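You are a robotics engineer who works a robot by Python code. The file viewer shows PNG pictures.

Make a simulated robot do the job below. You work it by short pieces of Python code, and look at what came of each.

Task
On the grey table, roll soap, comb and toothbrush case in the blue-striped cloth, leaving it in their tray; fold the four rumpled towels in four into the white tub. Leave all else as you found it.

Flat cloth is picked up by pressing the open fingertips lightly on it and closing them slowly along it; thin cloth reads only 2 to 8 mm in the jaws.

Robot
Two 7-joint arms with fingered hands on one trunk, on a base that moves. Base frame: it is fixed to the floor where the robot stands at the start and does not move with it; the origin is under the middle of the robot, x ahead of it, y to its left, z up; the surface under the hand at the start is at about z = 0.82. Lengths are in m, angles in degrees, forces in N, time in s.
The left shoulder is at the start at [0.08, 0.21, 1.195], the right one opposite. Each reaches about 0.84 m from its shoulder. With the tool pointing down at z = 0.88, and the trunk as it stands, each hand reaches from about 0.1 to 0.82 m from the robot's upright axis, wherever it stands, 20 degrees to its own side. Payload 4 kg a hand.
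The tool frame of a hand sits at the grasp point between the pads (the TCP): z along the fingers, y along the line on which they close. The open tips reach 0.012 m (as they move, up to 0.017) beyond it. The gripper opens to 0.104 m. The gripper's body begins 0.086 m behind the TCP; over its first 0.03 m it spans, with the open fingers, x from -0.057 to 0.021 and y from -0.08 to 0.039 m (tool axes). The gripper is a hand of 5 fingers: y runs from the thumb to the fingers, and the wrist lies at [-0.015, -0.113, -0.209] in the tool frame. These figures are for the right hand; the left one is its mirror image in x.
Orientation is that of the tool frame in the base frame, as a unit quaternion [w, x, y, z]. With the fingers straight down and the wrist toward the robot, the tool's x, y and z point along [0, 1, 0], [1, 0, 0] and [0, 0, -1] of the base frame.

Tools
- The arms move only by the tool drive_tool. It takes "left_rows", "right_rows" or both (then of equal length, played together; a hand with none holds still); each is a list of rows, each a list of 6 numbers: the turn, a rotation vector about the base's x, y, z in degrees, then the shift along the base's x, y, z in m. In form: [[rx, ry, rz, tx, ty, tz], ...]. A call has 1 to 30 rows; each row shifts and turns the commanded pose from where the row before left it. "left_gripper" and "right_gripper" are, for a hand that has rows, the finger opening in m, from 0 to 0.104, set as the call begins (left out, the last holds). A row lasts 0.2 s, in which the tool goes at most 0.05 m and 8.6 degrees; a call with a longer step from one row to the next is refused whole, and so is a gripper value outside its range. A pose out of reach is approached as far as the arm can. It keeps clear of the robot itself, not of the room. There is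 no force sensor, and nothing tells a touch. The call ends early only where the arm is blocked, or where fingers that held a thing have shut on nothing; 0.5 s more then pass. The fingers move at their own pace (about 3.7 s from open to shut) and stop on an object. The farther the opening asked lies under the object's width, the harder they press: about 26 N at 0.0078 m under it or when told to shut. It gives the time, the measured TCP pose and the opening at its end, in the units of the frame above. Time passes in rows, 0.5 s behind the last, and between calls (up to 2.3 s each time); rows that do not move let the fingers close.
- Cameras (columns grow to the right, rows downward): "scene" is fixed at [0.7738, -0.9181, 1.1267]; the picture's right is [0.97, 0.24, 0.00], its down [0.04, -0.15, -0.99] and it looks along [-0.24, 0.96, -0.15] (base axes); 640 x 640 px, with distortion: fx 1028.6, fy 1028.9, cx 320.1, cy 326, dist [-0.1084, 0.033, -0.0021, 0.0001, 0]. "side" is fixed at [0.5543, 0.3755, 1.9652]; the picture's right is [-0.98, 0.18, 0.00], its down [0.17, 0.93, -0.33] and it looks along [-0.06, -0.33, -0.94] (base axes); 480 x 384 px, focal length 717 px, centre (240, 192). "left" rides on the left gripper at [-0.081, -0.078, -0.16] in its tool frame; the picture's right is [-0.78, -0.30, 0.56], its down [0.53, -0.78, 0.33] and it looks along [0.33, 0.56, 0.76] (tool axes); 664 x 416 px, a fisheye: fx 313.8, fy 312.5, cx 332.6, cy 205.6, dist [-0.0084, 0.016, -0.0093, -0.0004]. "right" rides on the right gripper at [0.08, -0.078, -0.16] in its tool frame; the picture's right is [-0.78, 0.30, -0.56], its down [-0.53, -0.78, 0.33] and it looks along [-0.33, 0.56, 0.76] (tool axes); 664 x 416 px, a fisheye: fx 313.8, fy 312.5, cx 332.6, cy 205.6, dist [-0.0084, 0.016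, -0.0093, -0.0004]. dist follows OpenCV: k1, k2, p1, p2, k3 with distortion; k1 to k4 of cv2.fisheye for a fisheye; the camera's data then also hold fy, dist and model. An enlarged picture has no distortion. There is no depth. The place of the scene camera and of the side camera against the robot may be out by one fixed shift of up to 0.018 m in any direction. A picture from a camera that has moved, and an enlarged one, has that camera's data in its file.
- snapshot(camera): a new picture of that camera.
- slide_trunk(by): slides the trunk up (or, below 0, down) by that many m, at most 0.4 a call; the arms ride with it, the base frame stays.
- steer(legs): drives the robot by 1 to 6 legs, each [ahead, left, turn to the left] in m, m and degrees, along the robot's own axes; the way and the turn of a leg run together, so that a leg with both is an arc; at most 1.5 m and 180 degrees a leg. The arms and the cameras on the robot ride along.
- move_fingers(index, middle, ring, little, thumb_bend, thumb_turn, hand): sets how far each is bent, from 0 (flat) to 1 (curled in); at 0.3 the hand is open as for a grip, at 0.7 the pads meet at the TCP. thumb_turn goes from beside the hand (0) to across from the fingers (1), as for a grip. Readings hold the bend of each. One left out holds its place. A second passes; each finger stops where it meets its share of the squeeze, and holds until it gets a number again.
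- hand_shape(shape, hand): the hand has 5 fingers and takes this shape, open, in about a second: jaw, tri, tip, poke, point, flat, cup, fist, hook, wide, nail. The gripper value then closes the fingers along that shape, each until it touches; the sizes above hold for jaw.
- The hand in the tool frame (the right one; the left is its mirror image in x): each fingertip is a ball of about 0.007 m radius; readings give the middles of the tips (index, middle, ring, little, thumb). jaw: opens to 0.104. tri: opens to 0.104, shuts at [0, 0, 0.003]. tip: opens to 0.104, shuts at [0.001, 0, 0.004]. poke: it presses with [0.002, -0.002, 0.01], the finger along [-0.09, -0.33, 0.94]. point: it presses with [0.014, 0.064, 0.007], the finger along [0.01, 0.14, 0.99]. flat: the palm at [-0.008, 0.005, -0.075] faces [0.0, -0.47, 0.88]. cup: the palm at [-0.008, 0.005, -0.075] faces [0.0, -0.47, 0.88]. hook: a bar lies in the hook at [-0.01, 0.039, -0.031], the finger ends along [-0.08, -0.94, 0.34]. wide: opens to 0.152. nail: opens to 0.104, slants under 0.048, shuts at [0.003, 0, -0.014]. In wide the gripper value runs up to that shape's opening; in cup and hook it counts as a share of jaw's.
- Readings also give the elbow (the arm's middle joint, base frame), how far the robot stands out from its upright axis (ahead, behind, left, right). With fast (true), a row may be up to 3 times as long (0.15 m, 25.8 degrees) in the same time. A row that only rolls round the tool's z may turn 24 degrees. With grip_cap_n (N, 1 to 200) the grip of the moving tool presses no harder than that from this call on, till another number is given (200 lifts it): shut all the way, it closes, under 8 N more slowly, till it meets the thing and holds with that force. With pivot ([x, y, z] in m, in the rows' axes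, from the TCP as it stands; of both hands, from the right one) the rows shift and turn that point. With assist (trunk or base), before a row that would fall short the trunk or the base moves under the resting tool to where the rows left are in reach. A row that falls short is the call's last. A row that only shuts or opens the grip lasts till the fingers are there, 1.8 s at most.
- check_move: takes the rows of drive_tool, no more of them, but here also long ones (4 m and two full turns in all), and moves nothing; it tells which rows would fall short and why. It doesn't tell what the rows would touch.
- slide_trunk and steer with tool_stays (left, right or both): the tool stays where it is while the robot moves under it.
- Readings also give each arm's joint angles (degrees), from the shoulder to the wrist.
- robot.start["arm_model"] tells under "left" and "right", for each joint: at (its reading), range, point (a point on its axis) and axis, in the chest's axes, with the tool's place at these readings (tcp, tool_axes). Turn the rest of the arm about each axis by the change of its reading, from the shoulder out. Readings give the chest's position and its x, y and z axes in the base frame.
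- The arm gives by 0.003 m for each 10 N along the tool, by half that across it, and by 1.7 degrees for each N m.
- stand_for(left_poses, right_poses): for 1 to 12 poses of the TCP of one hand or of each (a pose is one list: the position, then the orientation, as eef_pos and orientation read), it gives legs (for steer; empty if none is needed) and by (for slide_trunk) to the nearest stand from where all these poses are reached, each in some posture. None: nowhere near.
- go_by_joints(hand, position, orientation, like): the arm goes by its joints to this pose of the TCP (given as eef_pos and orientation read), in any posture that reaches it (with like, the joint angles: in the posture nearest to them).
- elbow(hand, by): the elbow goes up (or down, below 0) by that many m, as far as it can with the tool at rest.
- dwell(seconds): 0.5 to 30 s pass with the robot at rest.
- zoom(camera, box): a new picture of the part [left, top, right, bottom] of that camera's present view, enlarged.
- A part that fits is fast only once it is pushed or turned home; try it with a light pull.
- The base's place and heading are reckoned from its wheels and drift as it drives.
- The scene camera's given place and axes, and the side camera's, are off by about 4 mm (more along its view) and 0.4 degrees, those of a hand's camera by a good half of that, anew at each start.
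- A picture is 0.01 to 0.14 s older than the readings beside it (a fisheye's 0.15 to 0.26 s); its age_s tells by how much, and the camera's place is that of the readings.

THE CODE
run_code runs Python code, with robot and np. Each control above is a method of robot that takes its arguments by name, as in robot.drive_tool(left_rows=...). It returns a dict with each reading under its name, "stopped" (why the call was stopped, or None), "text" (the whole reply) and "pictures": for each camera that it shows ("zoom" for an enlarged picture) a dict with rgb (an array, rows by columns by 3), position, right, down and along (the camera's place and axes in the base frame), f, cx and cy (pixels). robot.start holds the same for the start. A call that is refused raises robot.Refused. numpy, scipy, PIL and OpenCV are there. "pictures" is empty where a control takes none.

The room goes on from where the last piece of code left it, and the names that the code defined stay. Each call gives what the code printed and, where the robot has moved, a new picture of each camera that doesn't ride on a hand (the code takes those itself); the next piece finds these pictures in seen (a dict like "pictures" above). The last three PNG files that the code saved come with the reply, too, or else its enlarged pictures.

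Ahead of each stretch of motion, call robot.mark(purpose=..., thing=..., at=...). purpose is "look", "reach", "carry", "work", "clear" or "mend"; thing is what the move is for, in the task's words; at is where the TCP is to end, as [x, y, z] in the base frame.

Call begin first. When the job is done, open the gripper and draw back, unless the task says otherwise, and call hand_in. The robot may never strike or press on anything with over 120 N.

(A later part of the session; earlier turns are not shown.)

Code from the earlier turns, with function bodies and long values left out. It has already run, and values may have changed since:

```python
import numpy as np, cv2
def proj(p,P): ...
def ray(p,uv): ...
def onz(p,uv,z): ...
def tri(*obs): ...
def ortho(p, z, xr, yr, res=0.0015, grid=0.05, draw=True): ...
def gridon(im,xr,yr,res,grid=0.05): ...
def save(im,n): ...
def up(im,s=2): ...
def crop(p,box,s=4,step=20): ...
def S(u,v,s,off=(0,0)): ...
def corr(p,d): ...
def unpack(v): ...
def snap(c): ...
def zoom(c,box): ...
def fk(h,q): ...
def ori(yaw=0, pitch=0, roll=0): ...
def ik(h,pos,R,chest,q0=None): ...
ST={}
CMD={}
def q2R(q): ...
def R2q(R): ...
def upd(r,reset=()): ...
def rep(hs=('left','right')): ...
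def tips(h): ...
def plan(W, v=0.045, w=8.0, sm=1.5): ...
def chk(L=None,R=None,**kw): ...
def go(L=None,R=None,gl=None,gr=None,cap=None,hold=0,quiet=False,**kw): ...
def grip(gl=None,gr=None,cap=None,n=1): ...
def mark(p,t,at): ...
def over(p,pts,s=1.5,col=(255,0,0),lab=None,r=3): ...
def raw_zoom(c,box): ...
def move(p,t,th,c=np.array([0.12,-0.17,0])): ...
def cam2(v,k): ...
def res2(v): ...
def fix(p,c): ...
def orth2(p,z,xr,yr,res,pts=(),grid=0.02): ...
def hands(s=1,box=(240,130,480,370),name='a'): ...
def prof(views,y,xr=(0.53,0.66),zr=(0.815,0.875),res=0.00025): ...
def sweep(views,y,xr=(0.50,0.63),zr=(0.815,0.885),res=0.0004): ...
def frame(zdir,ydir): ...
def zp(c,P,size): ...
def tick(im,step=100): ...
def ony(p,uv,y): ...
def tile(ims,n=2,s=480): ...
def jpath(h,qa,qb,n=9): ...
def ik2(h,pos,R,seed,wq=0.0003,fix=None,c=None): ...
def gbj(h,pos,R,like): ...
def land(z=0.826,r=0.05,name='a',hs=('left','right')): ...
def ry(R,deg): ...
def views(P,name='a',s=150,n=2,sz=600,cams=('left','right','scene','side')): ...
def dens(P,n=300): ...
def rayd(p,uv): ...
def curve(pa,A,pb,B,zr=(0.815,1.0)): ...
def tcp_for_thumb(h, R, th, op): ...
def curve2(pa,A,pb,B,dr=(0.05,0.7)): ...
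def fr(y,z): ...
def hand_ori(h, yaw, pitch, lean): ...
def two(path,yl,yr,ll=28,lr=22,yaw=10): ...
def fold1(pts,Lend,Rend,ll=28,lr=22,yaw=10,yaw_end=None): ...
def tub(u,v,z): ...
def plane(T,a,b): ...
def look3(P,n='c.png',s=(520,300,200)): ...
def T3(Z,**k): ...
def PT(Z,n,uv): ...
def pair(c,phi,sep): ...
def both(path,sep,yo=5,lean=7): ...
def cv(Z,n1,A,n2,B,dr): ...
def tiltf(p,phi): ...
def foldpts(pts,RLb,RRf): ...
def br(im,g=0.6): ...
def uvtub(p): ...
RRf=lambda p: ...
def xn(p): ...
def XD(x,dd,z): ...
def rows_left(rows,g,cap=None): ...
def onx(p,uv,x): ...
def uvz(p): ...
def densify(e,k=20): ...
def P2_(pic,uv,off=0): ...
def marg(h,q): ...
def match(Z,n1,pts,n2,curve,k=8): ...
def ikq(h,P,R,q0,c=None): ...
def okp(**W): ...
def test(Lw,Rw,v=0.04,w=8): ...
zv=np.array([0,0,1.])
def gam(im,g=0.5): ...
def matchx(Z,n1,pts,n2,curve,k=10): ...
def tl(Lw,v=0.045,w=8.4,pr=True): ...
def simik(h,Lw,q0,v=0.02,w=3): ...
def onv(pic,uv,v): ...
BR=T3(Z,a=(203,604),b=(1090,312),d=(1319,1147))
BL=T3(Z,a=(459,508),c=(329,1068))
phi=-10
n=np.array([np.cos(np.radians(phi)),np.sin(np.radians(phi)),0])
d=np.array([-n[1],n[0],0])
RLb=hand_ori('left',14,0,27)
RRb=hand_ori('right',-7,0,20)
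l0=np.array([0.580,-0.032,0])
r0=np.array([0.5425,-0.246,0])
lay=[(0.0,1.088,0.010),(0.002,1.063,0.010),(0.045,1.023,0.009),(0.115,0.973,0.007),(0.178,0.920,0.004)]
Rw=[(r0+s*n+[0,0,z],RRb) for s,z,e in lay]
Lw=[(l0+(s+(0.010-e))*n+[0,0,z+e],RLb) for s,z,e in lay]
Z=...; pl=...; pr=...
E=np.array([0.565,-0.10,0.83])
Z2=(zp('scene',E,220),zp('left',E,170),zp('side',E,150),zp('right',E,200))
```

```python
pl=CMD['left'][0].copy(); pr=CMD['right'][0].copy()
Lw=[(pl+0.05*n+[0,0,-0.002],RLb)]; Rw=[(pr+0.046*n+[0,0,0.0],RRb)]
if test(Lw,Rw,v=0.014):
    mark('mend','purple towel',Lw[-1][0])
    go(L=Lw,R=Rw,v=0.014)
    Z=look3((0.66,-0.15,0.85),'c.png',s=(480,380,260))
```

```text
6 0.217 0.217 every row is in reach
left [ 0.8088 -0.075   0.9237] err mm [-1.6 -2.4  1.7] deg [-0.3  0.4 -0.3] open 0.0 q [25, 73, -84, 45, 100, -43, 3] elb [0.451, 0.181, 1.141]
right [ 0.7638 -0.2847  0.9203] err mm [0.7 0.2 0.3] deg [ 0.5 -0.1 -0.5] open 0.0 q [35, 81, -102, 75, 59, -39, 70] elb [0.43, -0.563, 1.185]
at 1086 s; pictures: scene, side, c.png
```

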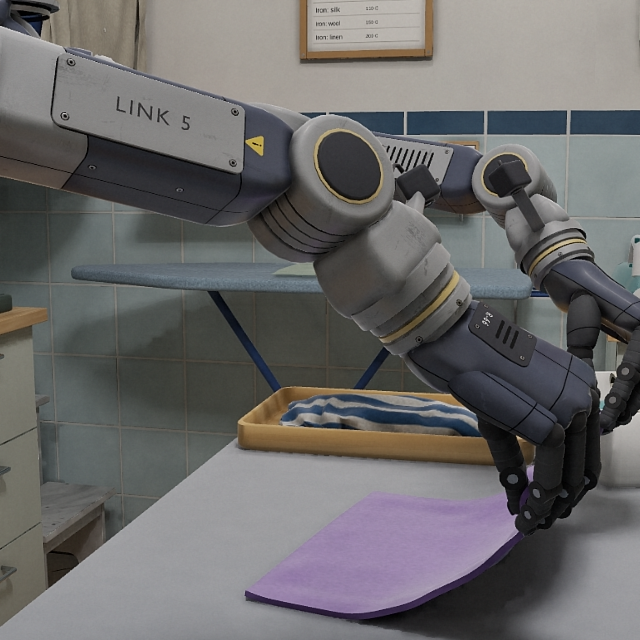

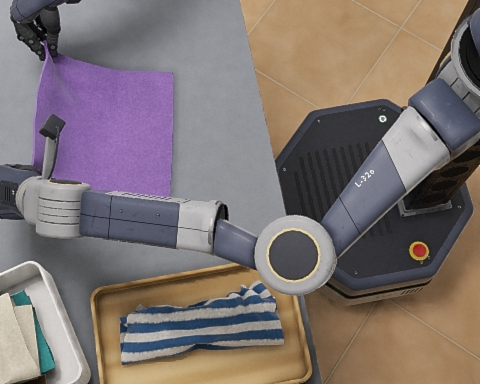

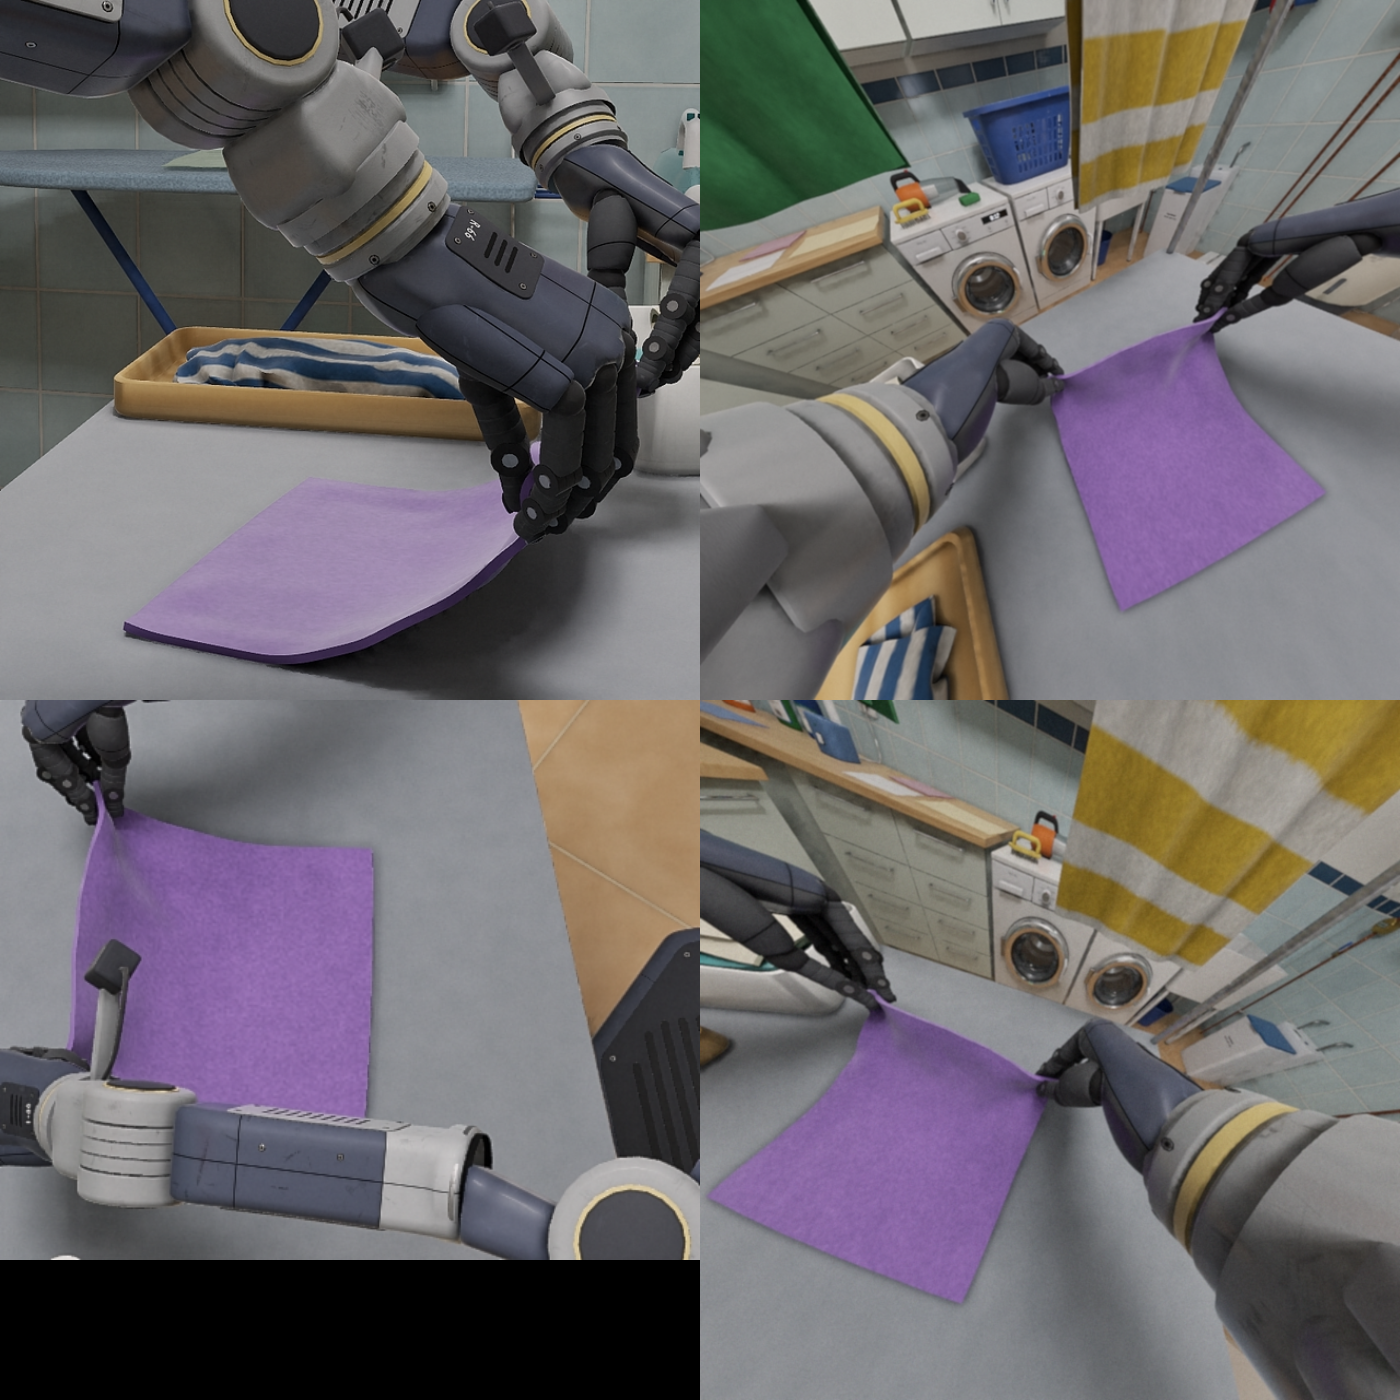

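```python
NRm=T3(Z,a=(125,626),b=(1325,492),c=(373,850),d=(965,1304)); NLm=T3(Z,a=(306,479),b=(1122,610),d=(709,1196))
for nm,uv in [('c',(373,850)),('b',(1325,492)),('d',(965,1304)),('b',(1122,610)),('d',(709,1196)),('c',(364,1115)),('c',(270,845)),('b',(1085,510))]: print(nm,onz(*PT(Z,nm,uv),0.8245).round(4))
pl=np.array(ST['left_eef_pos']); pr=np.array(ST['right_eef_pos'])
Z1=(zp('scene',pl,120),zp('left',pr,80),zp('side',pr,90),zp('right',pl,90)); Z3=zp('left',pl,90); save(tile([Z3['rgb']]+[p['rgb'] for p in Z1[1:]],2,700),'d.png'); Z1=(Z3,)+Z1[1:]
```

```text
[ 0.5634 -0.2647  0.8255] [0.0013 0.0005 0.001  0.0022]
[ 0.6078 -0.0128  0.8245] [0.0005 0.0007 0.001 ]
c [ 0.564  -0.2644  0.8245]
b [ 0.5626 -0.265   0.8245]
d [ 0.5609 -0.266   0.8245]
b [ 0.6084 -0.0134  0.8245]
d [ 0.6074 -0.0115  0.8245]
c [ 0.606  -0.036   0.8245]
c [ 0.6473 -0.2845  0.8245]
b [ 0.6827 -0.0267  0.8245]
at 1086 s; pictures: d.png
```

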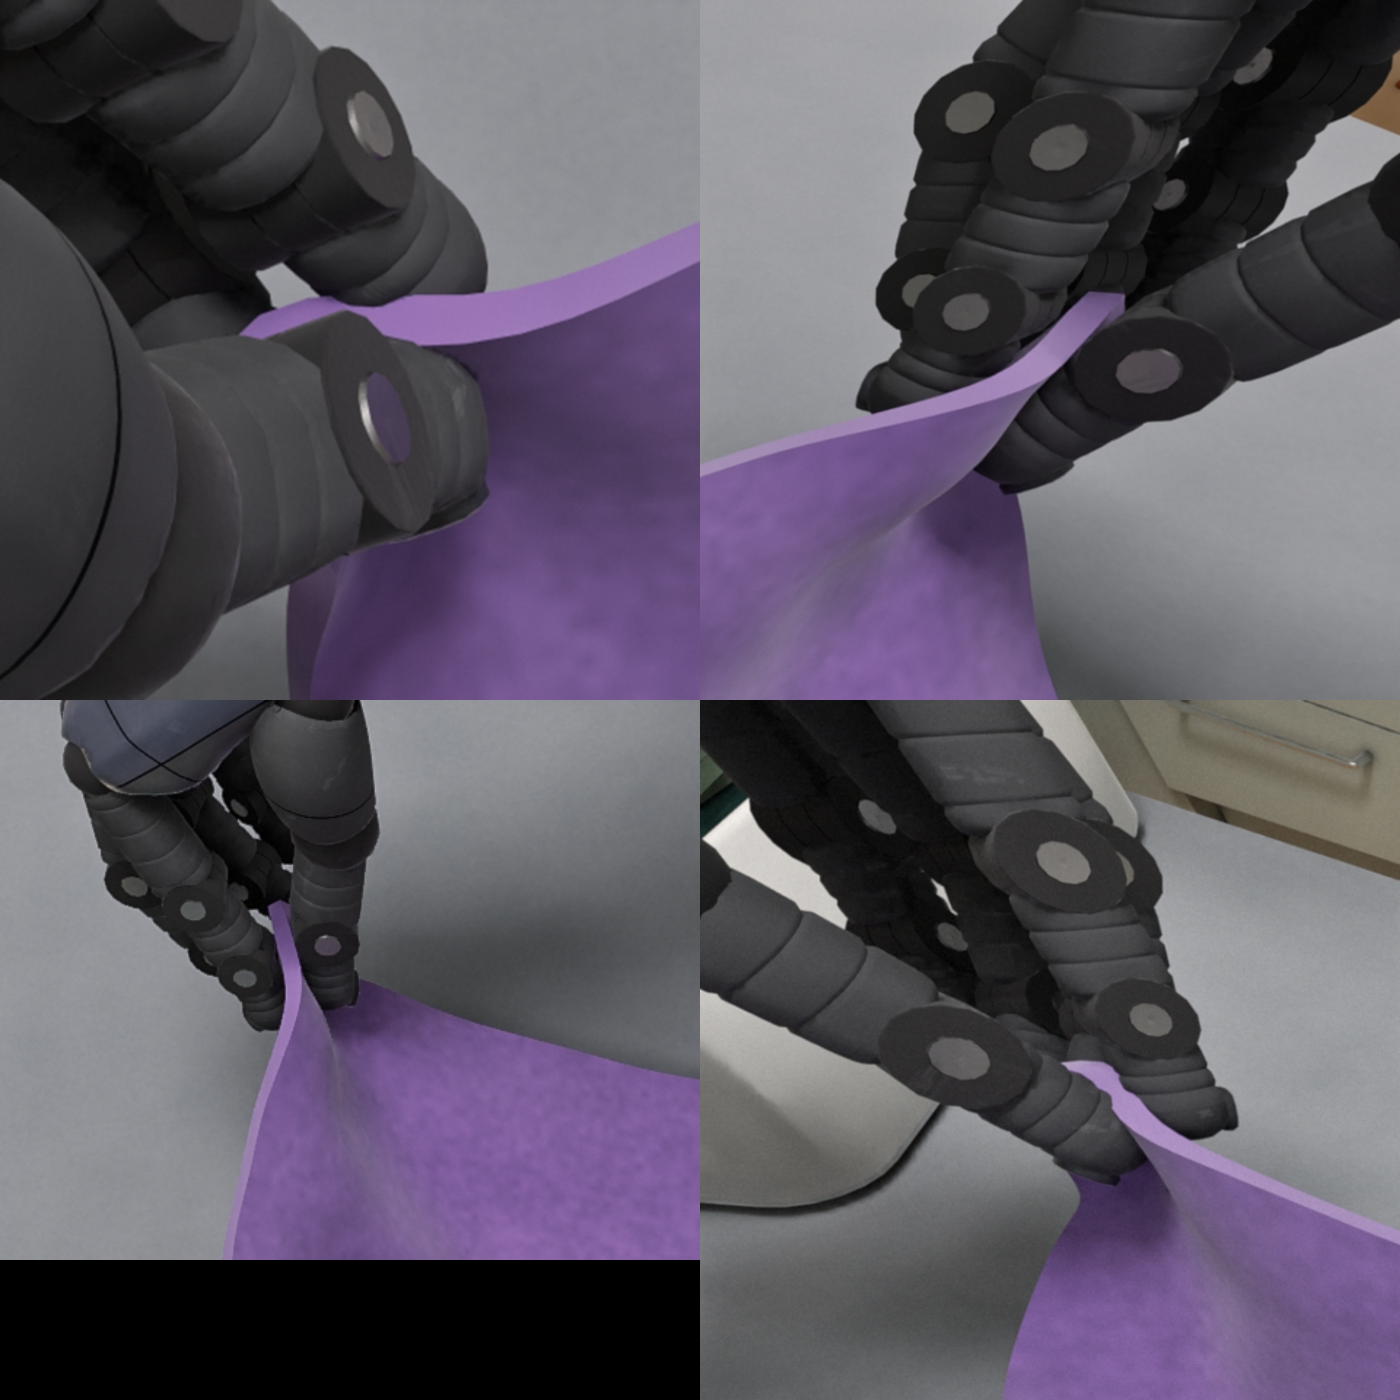

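```python
NR=np.array([0.5632,-0.2648,0.8245]); NL=np.array([0.6078,-0.0128,0.8245])
print('NL',xn(NL),'L',xn(pl),'R',xn(pr))
cr=T3(Z1,b=(1106,293),c=(277,903)); print('held R corner',xn(cr))
cl=T3(Z1,a=(245,335),d=(1070,1064)); print('held L corner',xn(cl))
print([xn(t) for t in tips('left')]); print([xn(t) for t in tips('right')])
```

```text
NL (0.0002, 0.2559, 0.8245) L (0.2089, 0.2296, 0.9237) R (0.201, 0.0152, 0.9203)
[ 0.7632 -0.3026  0.9302] [0.0002 0.0002]
held R corner (0.2035, -0.0025, 0.9302)
[ 0.8103 -0.0674  0.9293] [0.0014 0.0014]
held L corner (0.2091, 0.2374, 0.9293)
[(0.2141, 0.2206, 0.9231), (0.2108, 0.2369, 0.9139), (0.2114, 0.2538, 0.9107), (0.2134, 0.2724, 0.9153), (0.2011, 0.2278, 0.9206)]
[(0.2054, 0.0221, 0.9169), (0.2056, 0.0075, 0.912), (0.2008, -0.011, 0.9105), (0.2052, -0.0279, 0.9164), (0.1933, 0.0142, 0.9149)]
at 1086 s; pictures: none, as the robot has not moved
```

```python
F_=[(0.14,0.082,9,0.35),(0.088,0.066,18,0.7),(0.042,0.044,24,0.93),(0.019,0.021,27,1.0)]
dl0,dr0=0.2315,0.0150; dl1,dr1=0.2555,0.0315
Lw=[(XD(x-0.001,dl0+(dl1-dl0)*k,0.83+h-0.002),tiltf(p,phi)*RLb) for x,h,p,k in F_]; Rw=[(XD(x+0.005,dr0+(dr1-dr0)*k,0.83+h),tiltf(p,phi)*RRb) for x,h,p,k in F_]
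if test(Lw,Rw,v=0.025):
    mark('work','purple towel',Lw[-1][0])
    go(L=Lw,R=Rw,v=0.025)
    Z=look3(XD(0.06,0.13,0.83),'c.png',s=(360,300,230))
```

```text
10 0.217 0.224 every row is in reach
left [ 0.6237 -0.0177  0.8507] err mm [-1.6 -1.4  1.7] deg [-0.3  0.3 -0.5] open 0.0 q [70, 64, -126, 92, 74, 10, 10] elb [0.277, 0.307, 1.109]
right [ 0.5924 -0.2371  0.8516] err mm [0.1 0.8 0.6] deg [ 0.5  0.3 -0.7] open 0.0 q [56, 48, -128, 106, -34, -60, 112] elb [0.313, -0.577, 1.035]
at 1089 s; pictures: scene, side, c.png
```

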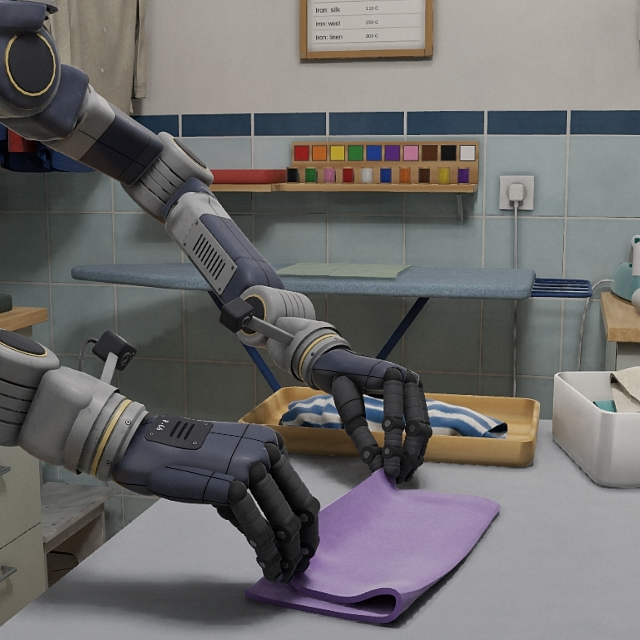

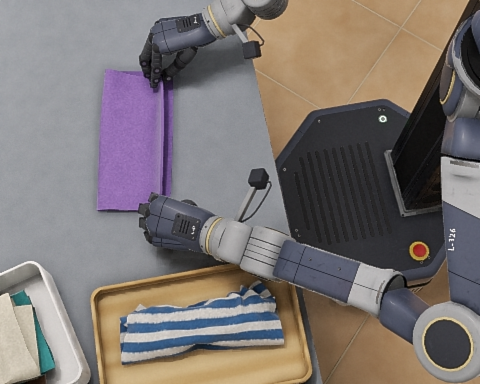

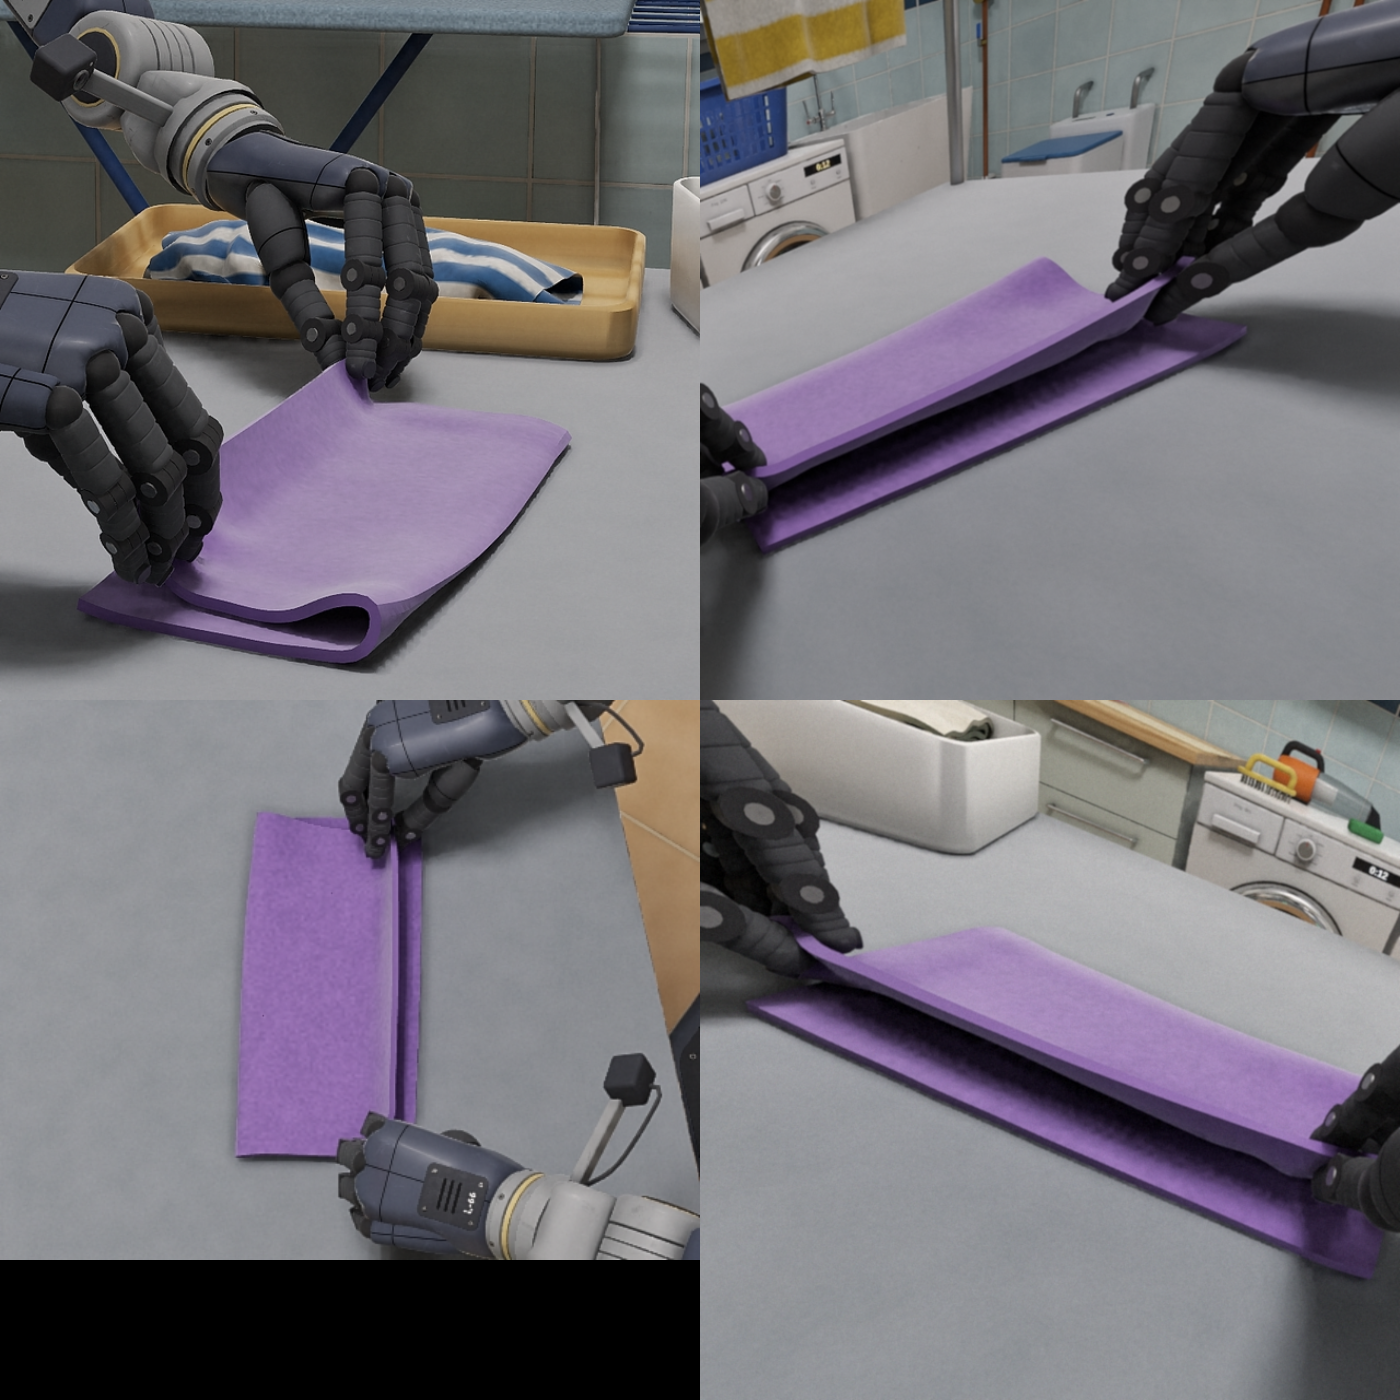

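```python
for nm,uv,z_ in [('edge mid',(396,980),0.857),('low edge',(419,980),0.8245),('spine R',(258,815),0.84),('spine mid',(241,980),0.83),('spine L',(238,1155),0.83),('top R end',(330,833),0.83),('low R end',(330,818),0.8245),('L end',(330,1155),0.83)]:
    print(nm,xn(onz(*PT(Z,'c',uv),z_)))
pl=CMD['left'][0].copy(); pr=CMD['right'][0].copy(); RL_=CMD['left'][1]; RR_=CMD['right'][1]
mark('clear','purple towel',pl+0.05*d)
go(L=[(pl+0.002*n,RL_)],R=[(pr+0.002*n,RR_)],v=0.0007,gl=0.022,gr=0.022,hold=1)
za=zp('scene',XD(0.03,0.12,0.84),300); zb=zp('left',pr,90); zc=zp('side',XD(0.06,0.13,0.83),200); zd=zp('right',pl,110)
Z=(za,zb,zc,zd); save(tile([p['rgb'] for p in Z],2,700),'d.png')
```

```text
edge mid (0.0123, 0.1415, 0.857)
low edge (-0.0004, 0.1274, 0.8245)
spine R (0.1177, 0.0032, 0.84)
spine mid (0.1247, 0.1288, 0.83)
spine L (0.1193, 0.2586, 0.83)
top R end (0.0666, 0.0129, 0.83)
low R end (0.068, -0.0025, 0.8245)
L end (0.0567, 0.2591, 0.83)
left [ 0.6257 -0.0178  0.8504] err mm [-1.6 -1.1  1.4] deg [-0.3  0.3 -0.5] open 0.0238 q [70, 65, -126, 91, 74, 10, 10] elb [0.28, 0.307, 1.11]
right [ 0.5944 -0.2373  0.8518] err mm [0.1 1.  0.8] deg [ 0.5  0.3 -0.7] open 0.0241 q [56, 48, -127, 105, -33, -59, 112] elb [0.314, -0.577, 1.036]
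at 1091 s; pictures: scene, side, d.png
```

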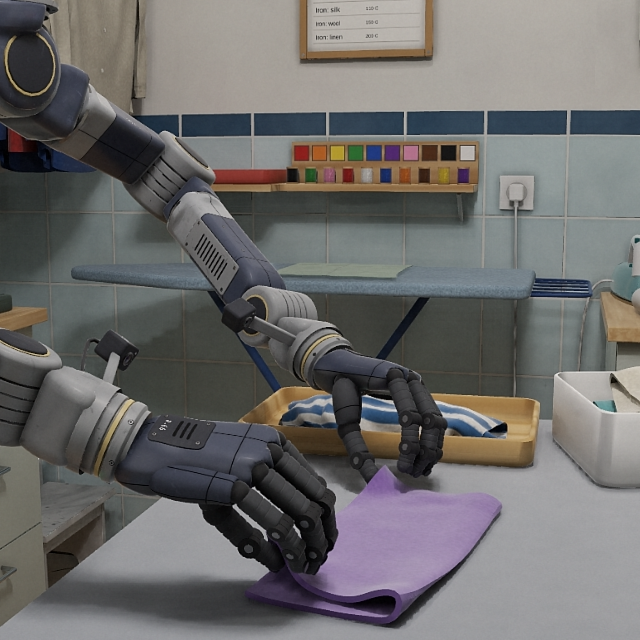

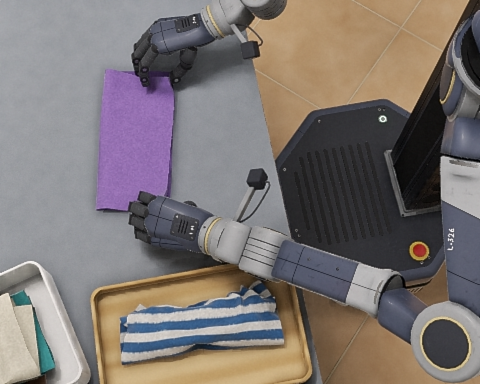

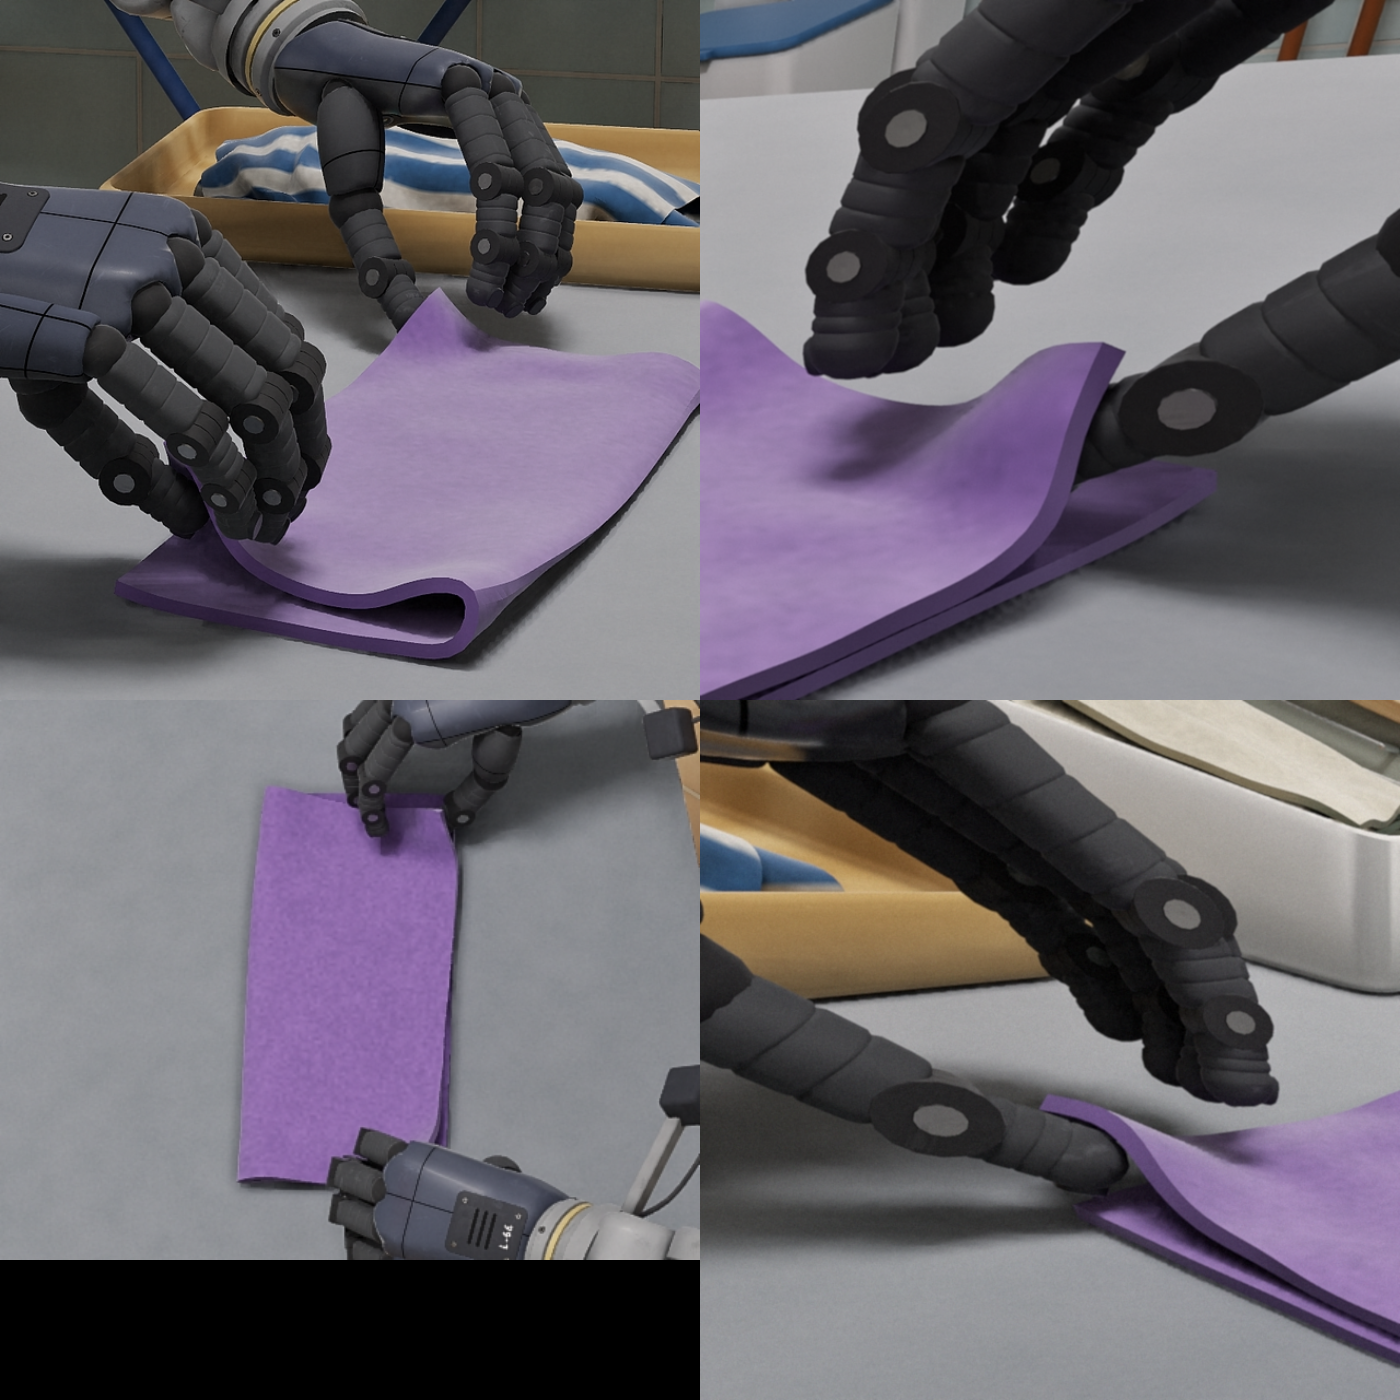

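```python
pl=CMD['left'][0].copy(); pr=CMD['right'][0].copy()
Lw=[(pl+0.020*d-0.007*n-0.002*zv,RL_),(pl+0.042*d-0.010*n+0.003*zv,RL_)]
Rw=[(pr-0.022*d-0.008*n-0.001*zv,RR_),(pr-0.050*d-0.011*n+0.004*zv,RR_)]
if test(Lw,Rw,v=0.012):
    go(L=Lw,R=Rw,v=0.012)
    Z=look3(XD(0.06,0.13,0.83),'c.png',s=(360,300,200))
```

```text
6 0.224 0.316 every row is in reach
left [0.6237 0.0251 0.8539] err mm [-1.  -1.3  1.9] deg [-0.3  0.4 -0.3] open 0.0238 q [67, 75, -135, 89, 70, 21, 25] elb [0.301, 0.319, 1.167]
right [ 0.5746 -0.2851  0.8562] err mm [-0.2  0.5  1.2] deg [ 0.5  0.3 -0.7] open 0.0241 q [67, 55, -136, 111, -37, -56, 117] elb [0.285, -0.615, 1.067]
at 1092 s; pictures: scene, side, c.png
```

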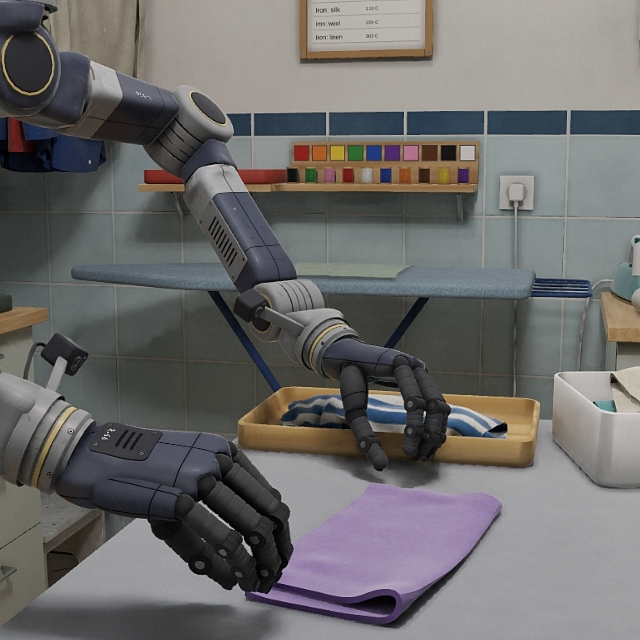

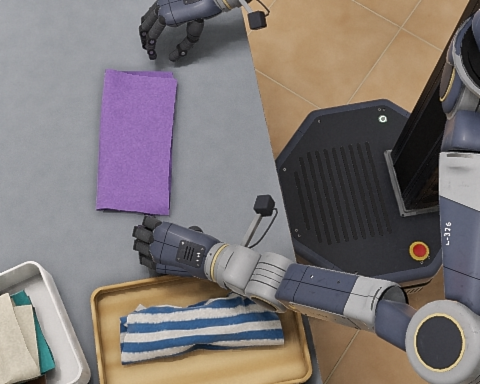

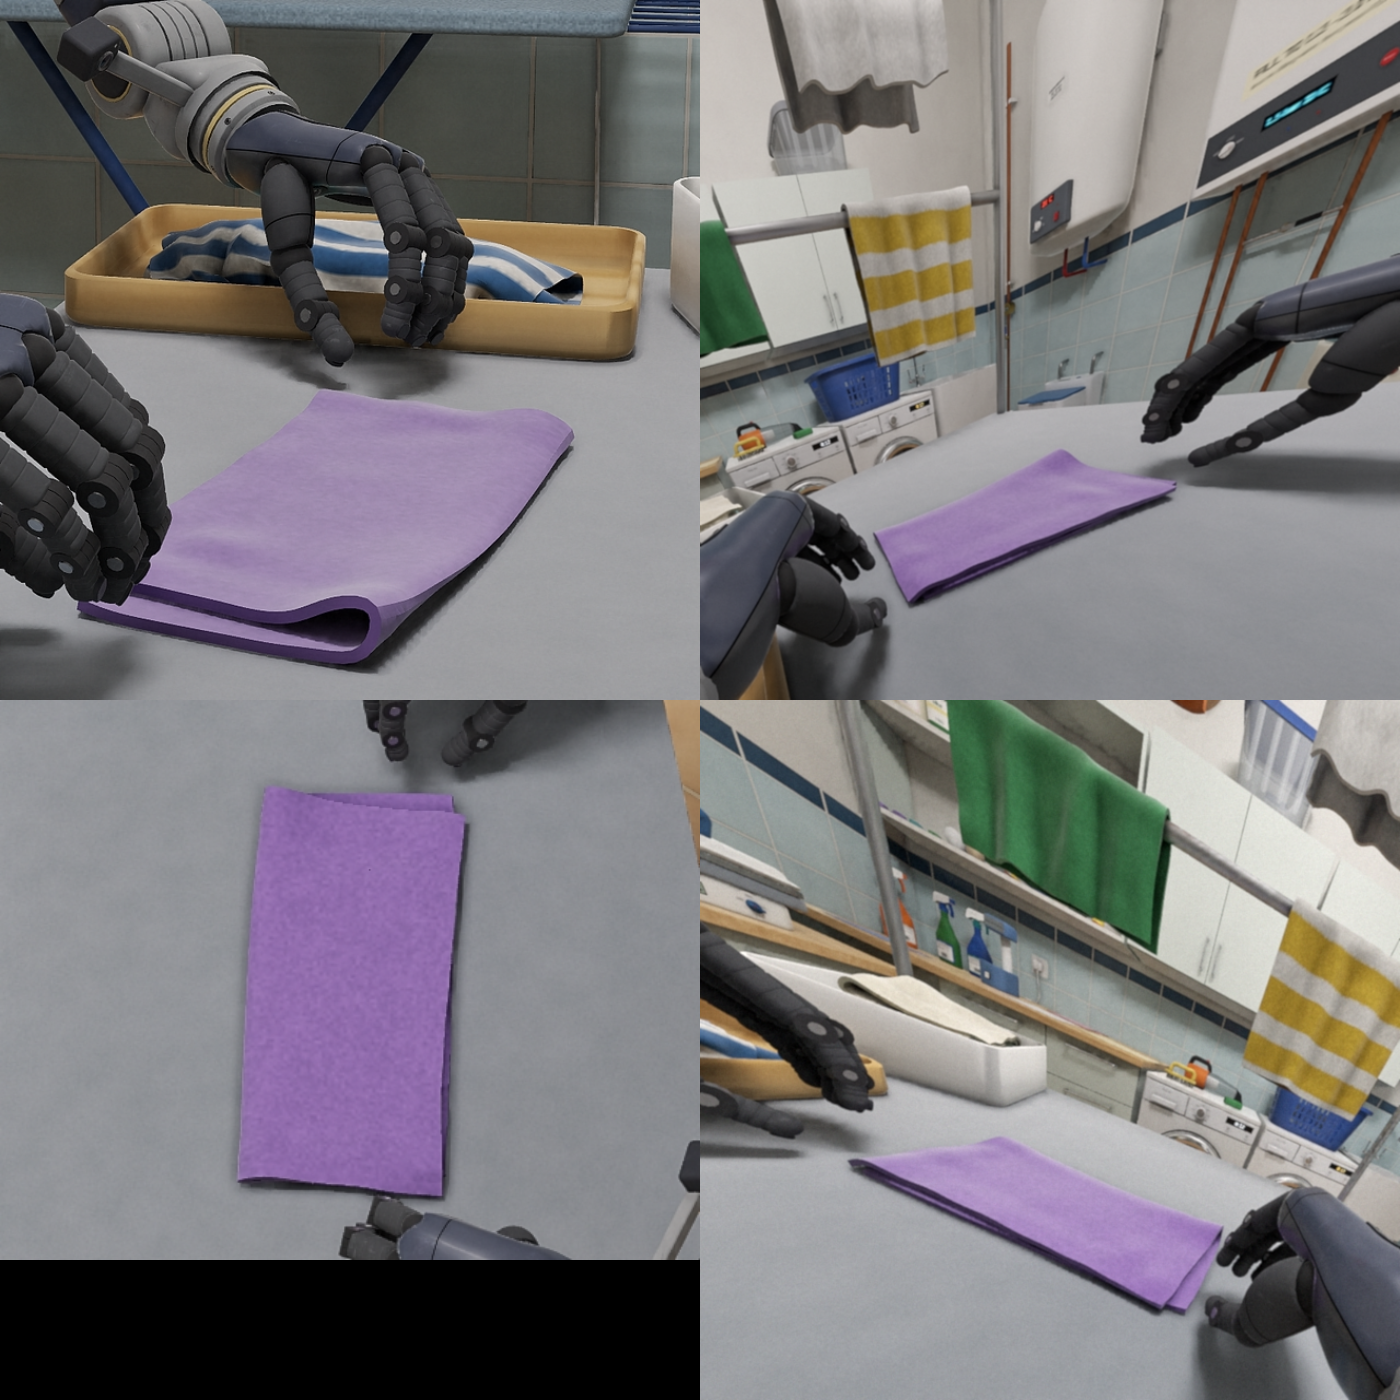

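```python
for nm,uv,z_ in [('topNR',(464,816),0.829),('lowNR',(452,795),0.8245),('topNL',(442,1195),0.829),('spineR',(267,788),0.84),('spineL',(238,1180),0.832),('topR mid',(385,807),0.829),('lowR mid',(385,793),0.8245),('L mid',(375,1190),0.829),('near mid',(448,990),0.829),('spine mid',(245,990),0.83)]:
    print(nm,xn(onz(*PT(Z,'c',uv),z_)))
zb=zp('left',XD(0.03,0.26,0.825),130); save(gam(zb['rgb'],0.6),'z.png')
```

```text
topNR (-0.0064, 0.0165, 0.829)
lowNR (0.002, -0.001, 0.8245)
topNL (0.0013, 0.2677, 0.829)
spineR (0.1171, 0.0017, 0.84)
spineL (0.1219, 0.2585, 0.832)
topR mid (0.0439, 0.0097, 0.829)
lowR mid (0.0448, -0.0027, 0.8245)
L mid (0.041, 0.2643, 0.829)
near mid (0.0009, 0.136, 0.829)
spine mid (0.1252, 0.1355, 0.83)
at 1092 s; pictures: z.png
```

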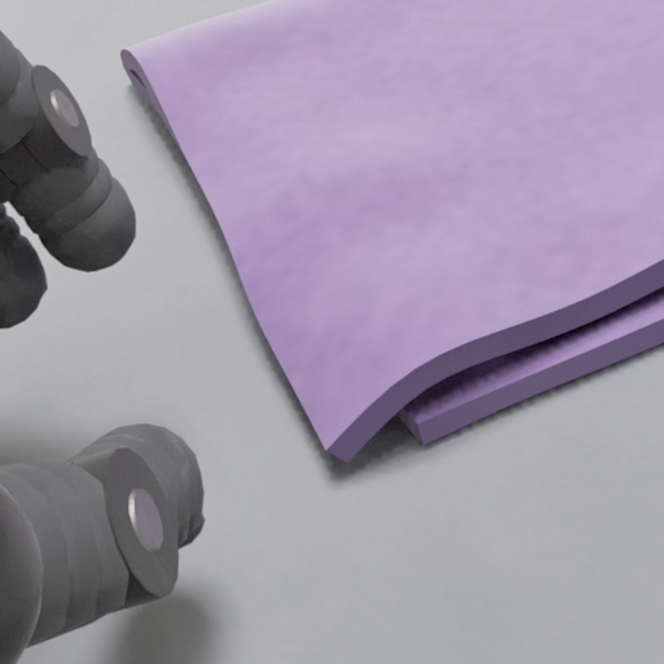

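```python
R2=ori(-100,1.5); Pk=XD(0.058,0.1335,0.8355)
def tlong(Lw):
    rows,ps=plan({'left':Lw},v=0.09,w=17,sm=1); r=robot.check_move(left_rows=rows['left'][:30]); s=r['text'].split('\n')[0]; print(len(rows['left']),s[:150]); return s.startswith('every row')
apA=[(XD(0.02,0.295,0.90),hand_ori('left',20,12,22)),(XD(0.04,0.22,0.925),ori(-55,0,0)),(Pk+[0,0,0.05],R2),(Pk,R2)]
apB=[(XD(0.02,0.295,0.90),hand_ori('left',30,22,20)),(XD(0.04,0.21,0.915),ori(-68,10,4)),(Pk+[0,0,0.05],R2),(Pk,R2)]
def carry(p1): return [(Pk+[0,0,0.125],ori(-100,3)),((0.675,-0.125,0.985),ori(-72,p1)),((0.71,-0.075,0.998),ori(-35,p1)),((0.75,0.0,1.04),ori(-8,p1*0.5)),((0.80,0.10,1.06),ori(14,2)),(tub(-0.062,-0.011,1.045),ori(16,-3,10))]
for nm,ap in (('A',apA),('B',apB)):
    for p1 in (5,35):
        print(nm,p1,end=' '); tlong(ap+carry(p1))
Rw=[(XD(0.025,-0.06,0.90),hand_ori('right',-5,12,20)),((0.615,-0.40,0.94),hand_ori('right',18,0,20)),((0.61,-0.45,0.935),hand_ori('right',42,5,6))]
test(apA[:3],Rw,w=8.4); test(apB[:3],Rw,w=8.4)
```

```text
A 5 17 left hand would fall short: row 13, 14, 15, 16, 17 (row 13: the arm would meet the robot's body; short by 0.033 m and 15.0 degrees; another posture of
A 35 18 left hand would fall short: row 15 (row 15: the arm would meet the robot's body; short by 0.049 m and 16.0 degrees; another posture of the arm reaches
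B 5 16 left hand would fall short: row 12, 13, 14, 15, 16 (row 12: the arm would meet the robot's body; short by 0.028 m and 13.0 degrees; another posture of
B 35 17 every row is in reach
14 0.312 0.353 every row is in reach
13 0.312 0.352 every row is in reach
at 1092 s; pictures: scene, side
```

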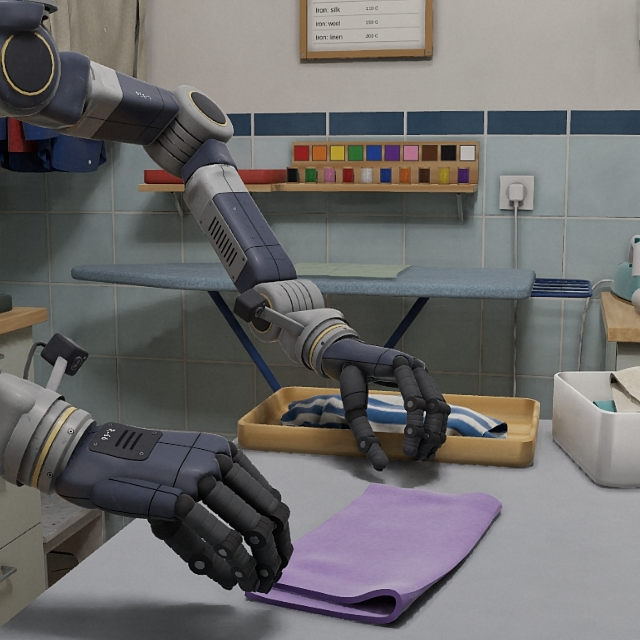

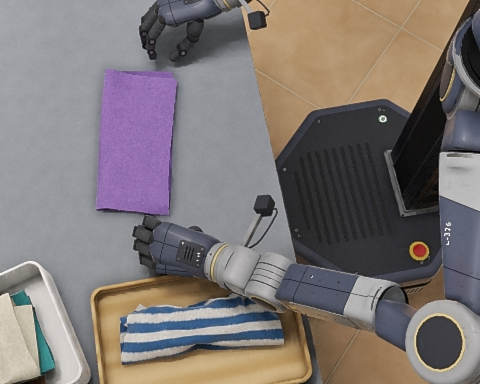

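```python
mark('reach','purple towel',Pk)
go(L=apB,R=Rw+[None],v=[0.04,0.04,0.04,0.016],w=8.4,gl=0.058)
print([xn(t) for t in tips('left')])
grip(gl=0.034,cap=15,n=2)
print([xn(t) for t in tips('left')])
Z=look3(Pk,'c.png',s=(330,300,200))
```

```text
left [ 0.6424 -0.1458  0.8381] err mm [-1.1 -2.4  2.6] deg [0.3 0.3 0.1] open 0.0585 q [12, 87, -132, 54, -16, 49, 84] elb [0.489, 0.122, 1.225]
right [ 0.6099 -0.4498  0.9355] err mm [-0.1  0.2  0.5] deg [ 0.2  0.2 -0.7] open 0.0241 q [75, 81, -100, 90, 110, -46, -37] elb [0.256, -0.669, 1.183]
[(0.0508, 0.0948, 0.8357), (0.0684, 0.0948, 0.8346), (0.0852, 0.0947, 0.8377), (0.1003, 0.0923, 0.8505), (0.0577, 0.1682, 0.8345)]
left [ 0.6421 -0.1467  0.8377] err mm [-1.4 -3.3  2.2] deg [0.2 0.4 0.1] open 0.0246 q [12, 87, -132, 54, -16, 49, 84] elb [0.489, 0.121, 1.224]
[(0.0517, 0.1135, 0.8352), (0.0684, 0.1107, 0.8357), (0.0851, 0.1134, 0.8378), (0.1007, 0.112, 0.8503), (0.0568, 0.1412, 0.8361)]
at 1099 s; pictures: scene, side, c.png
```

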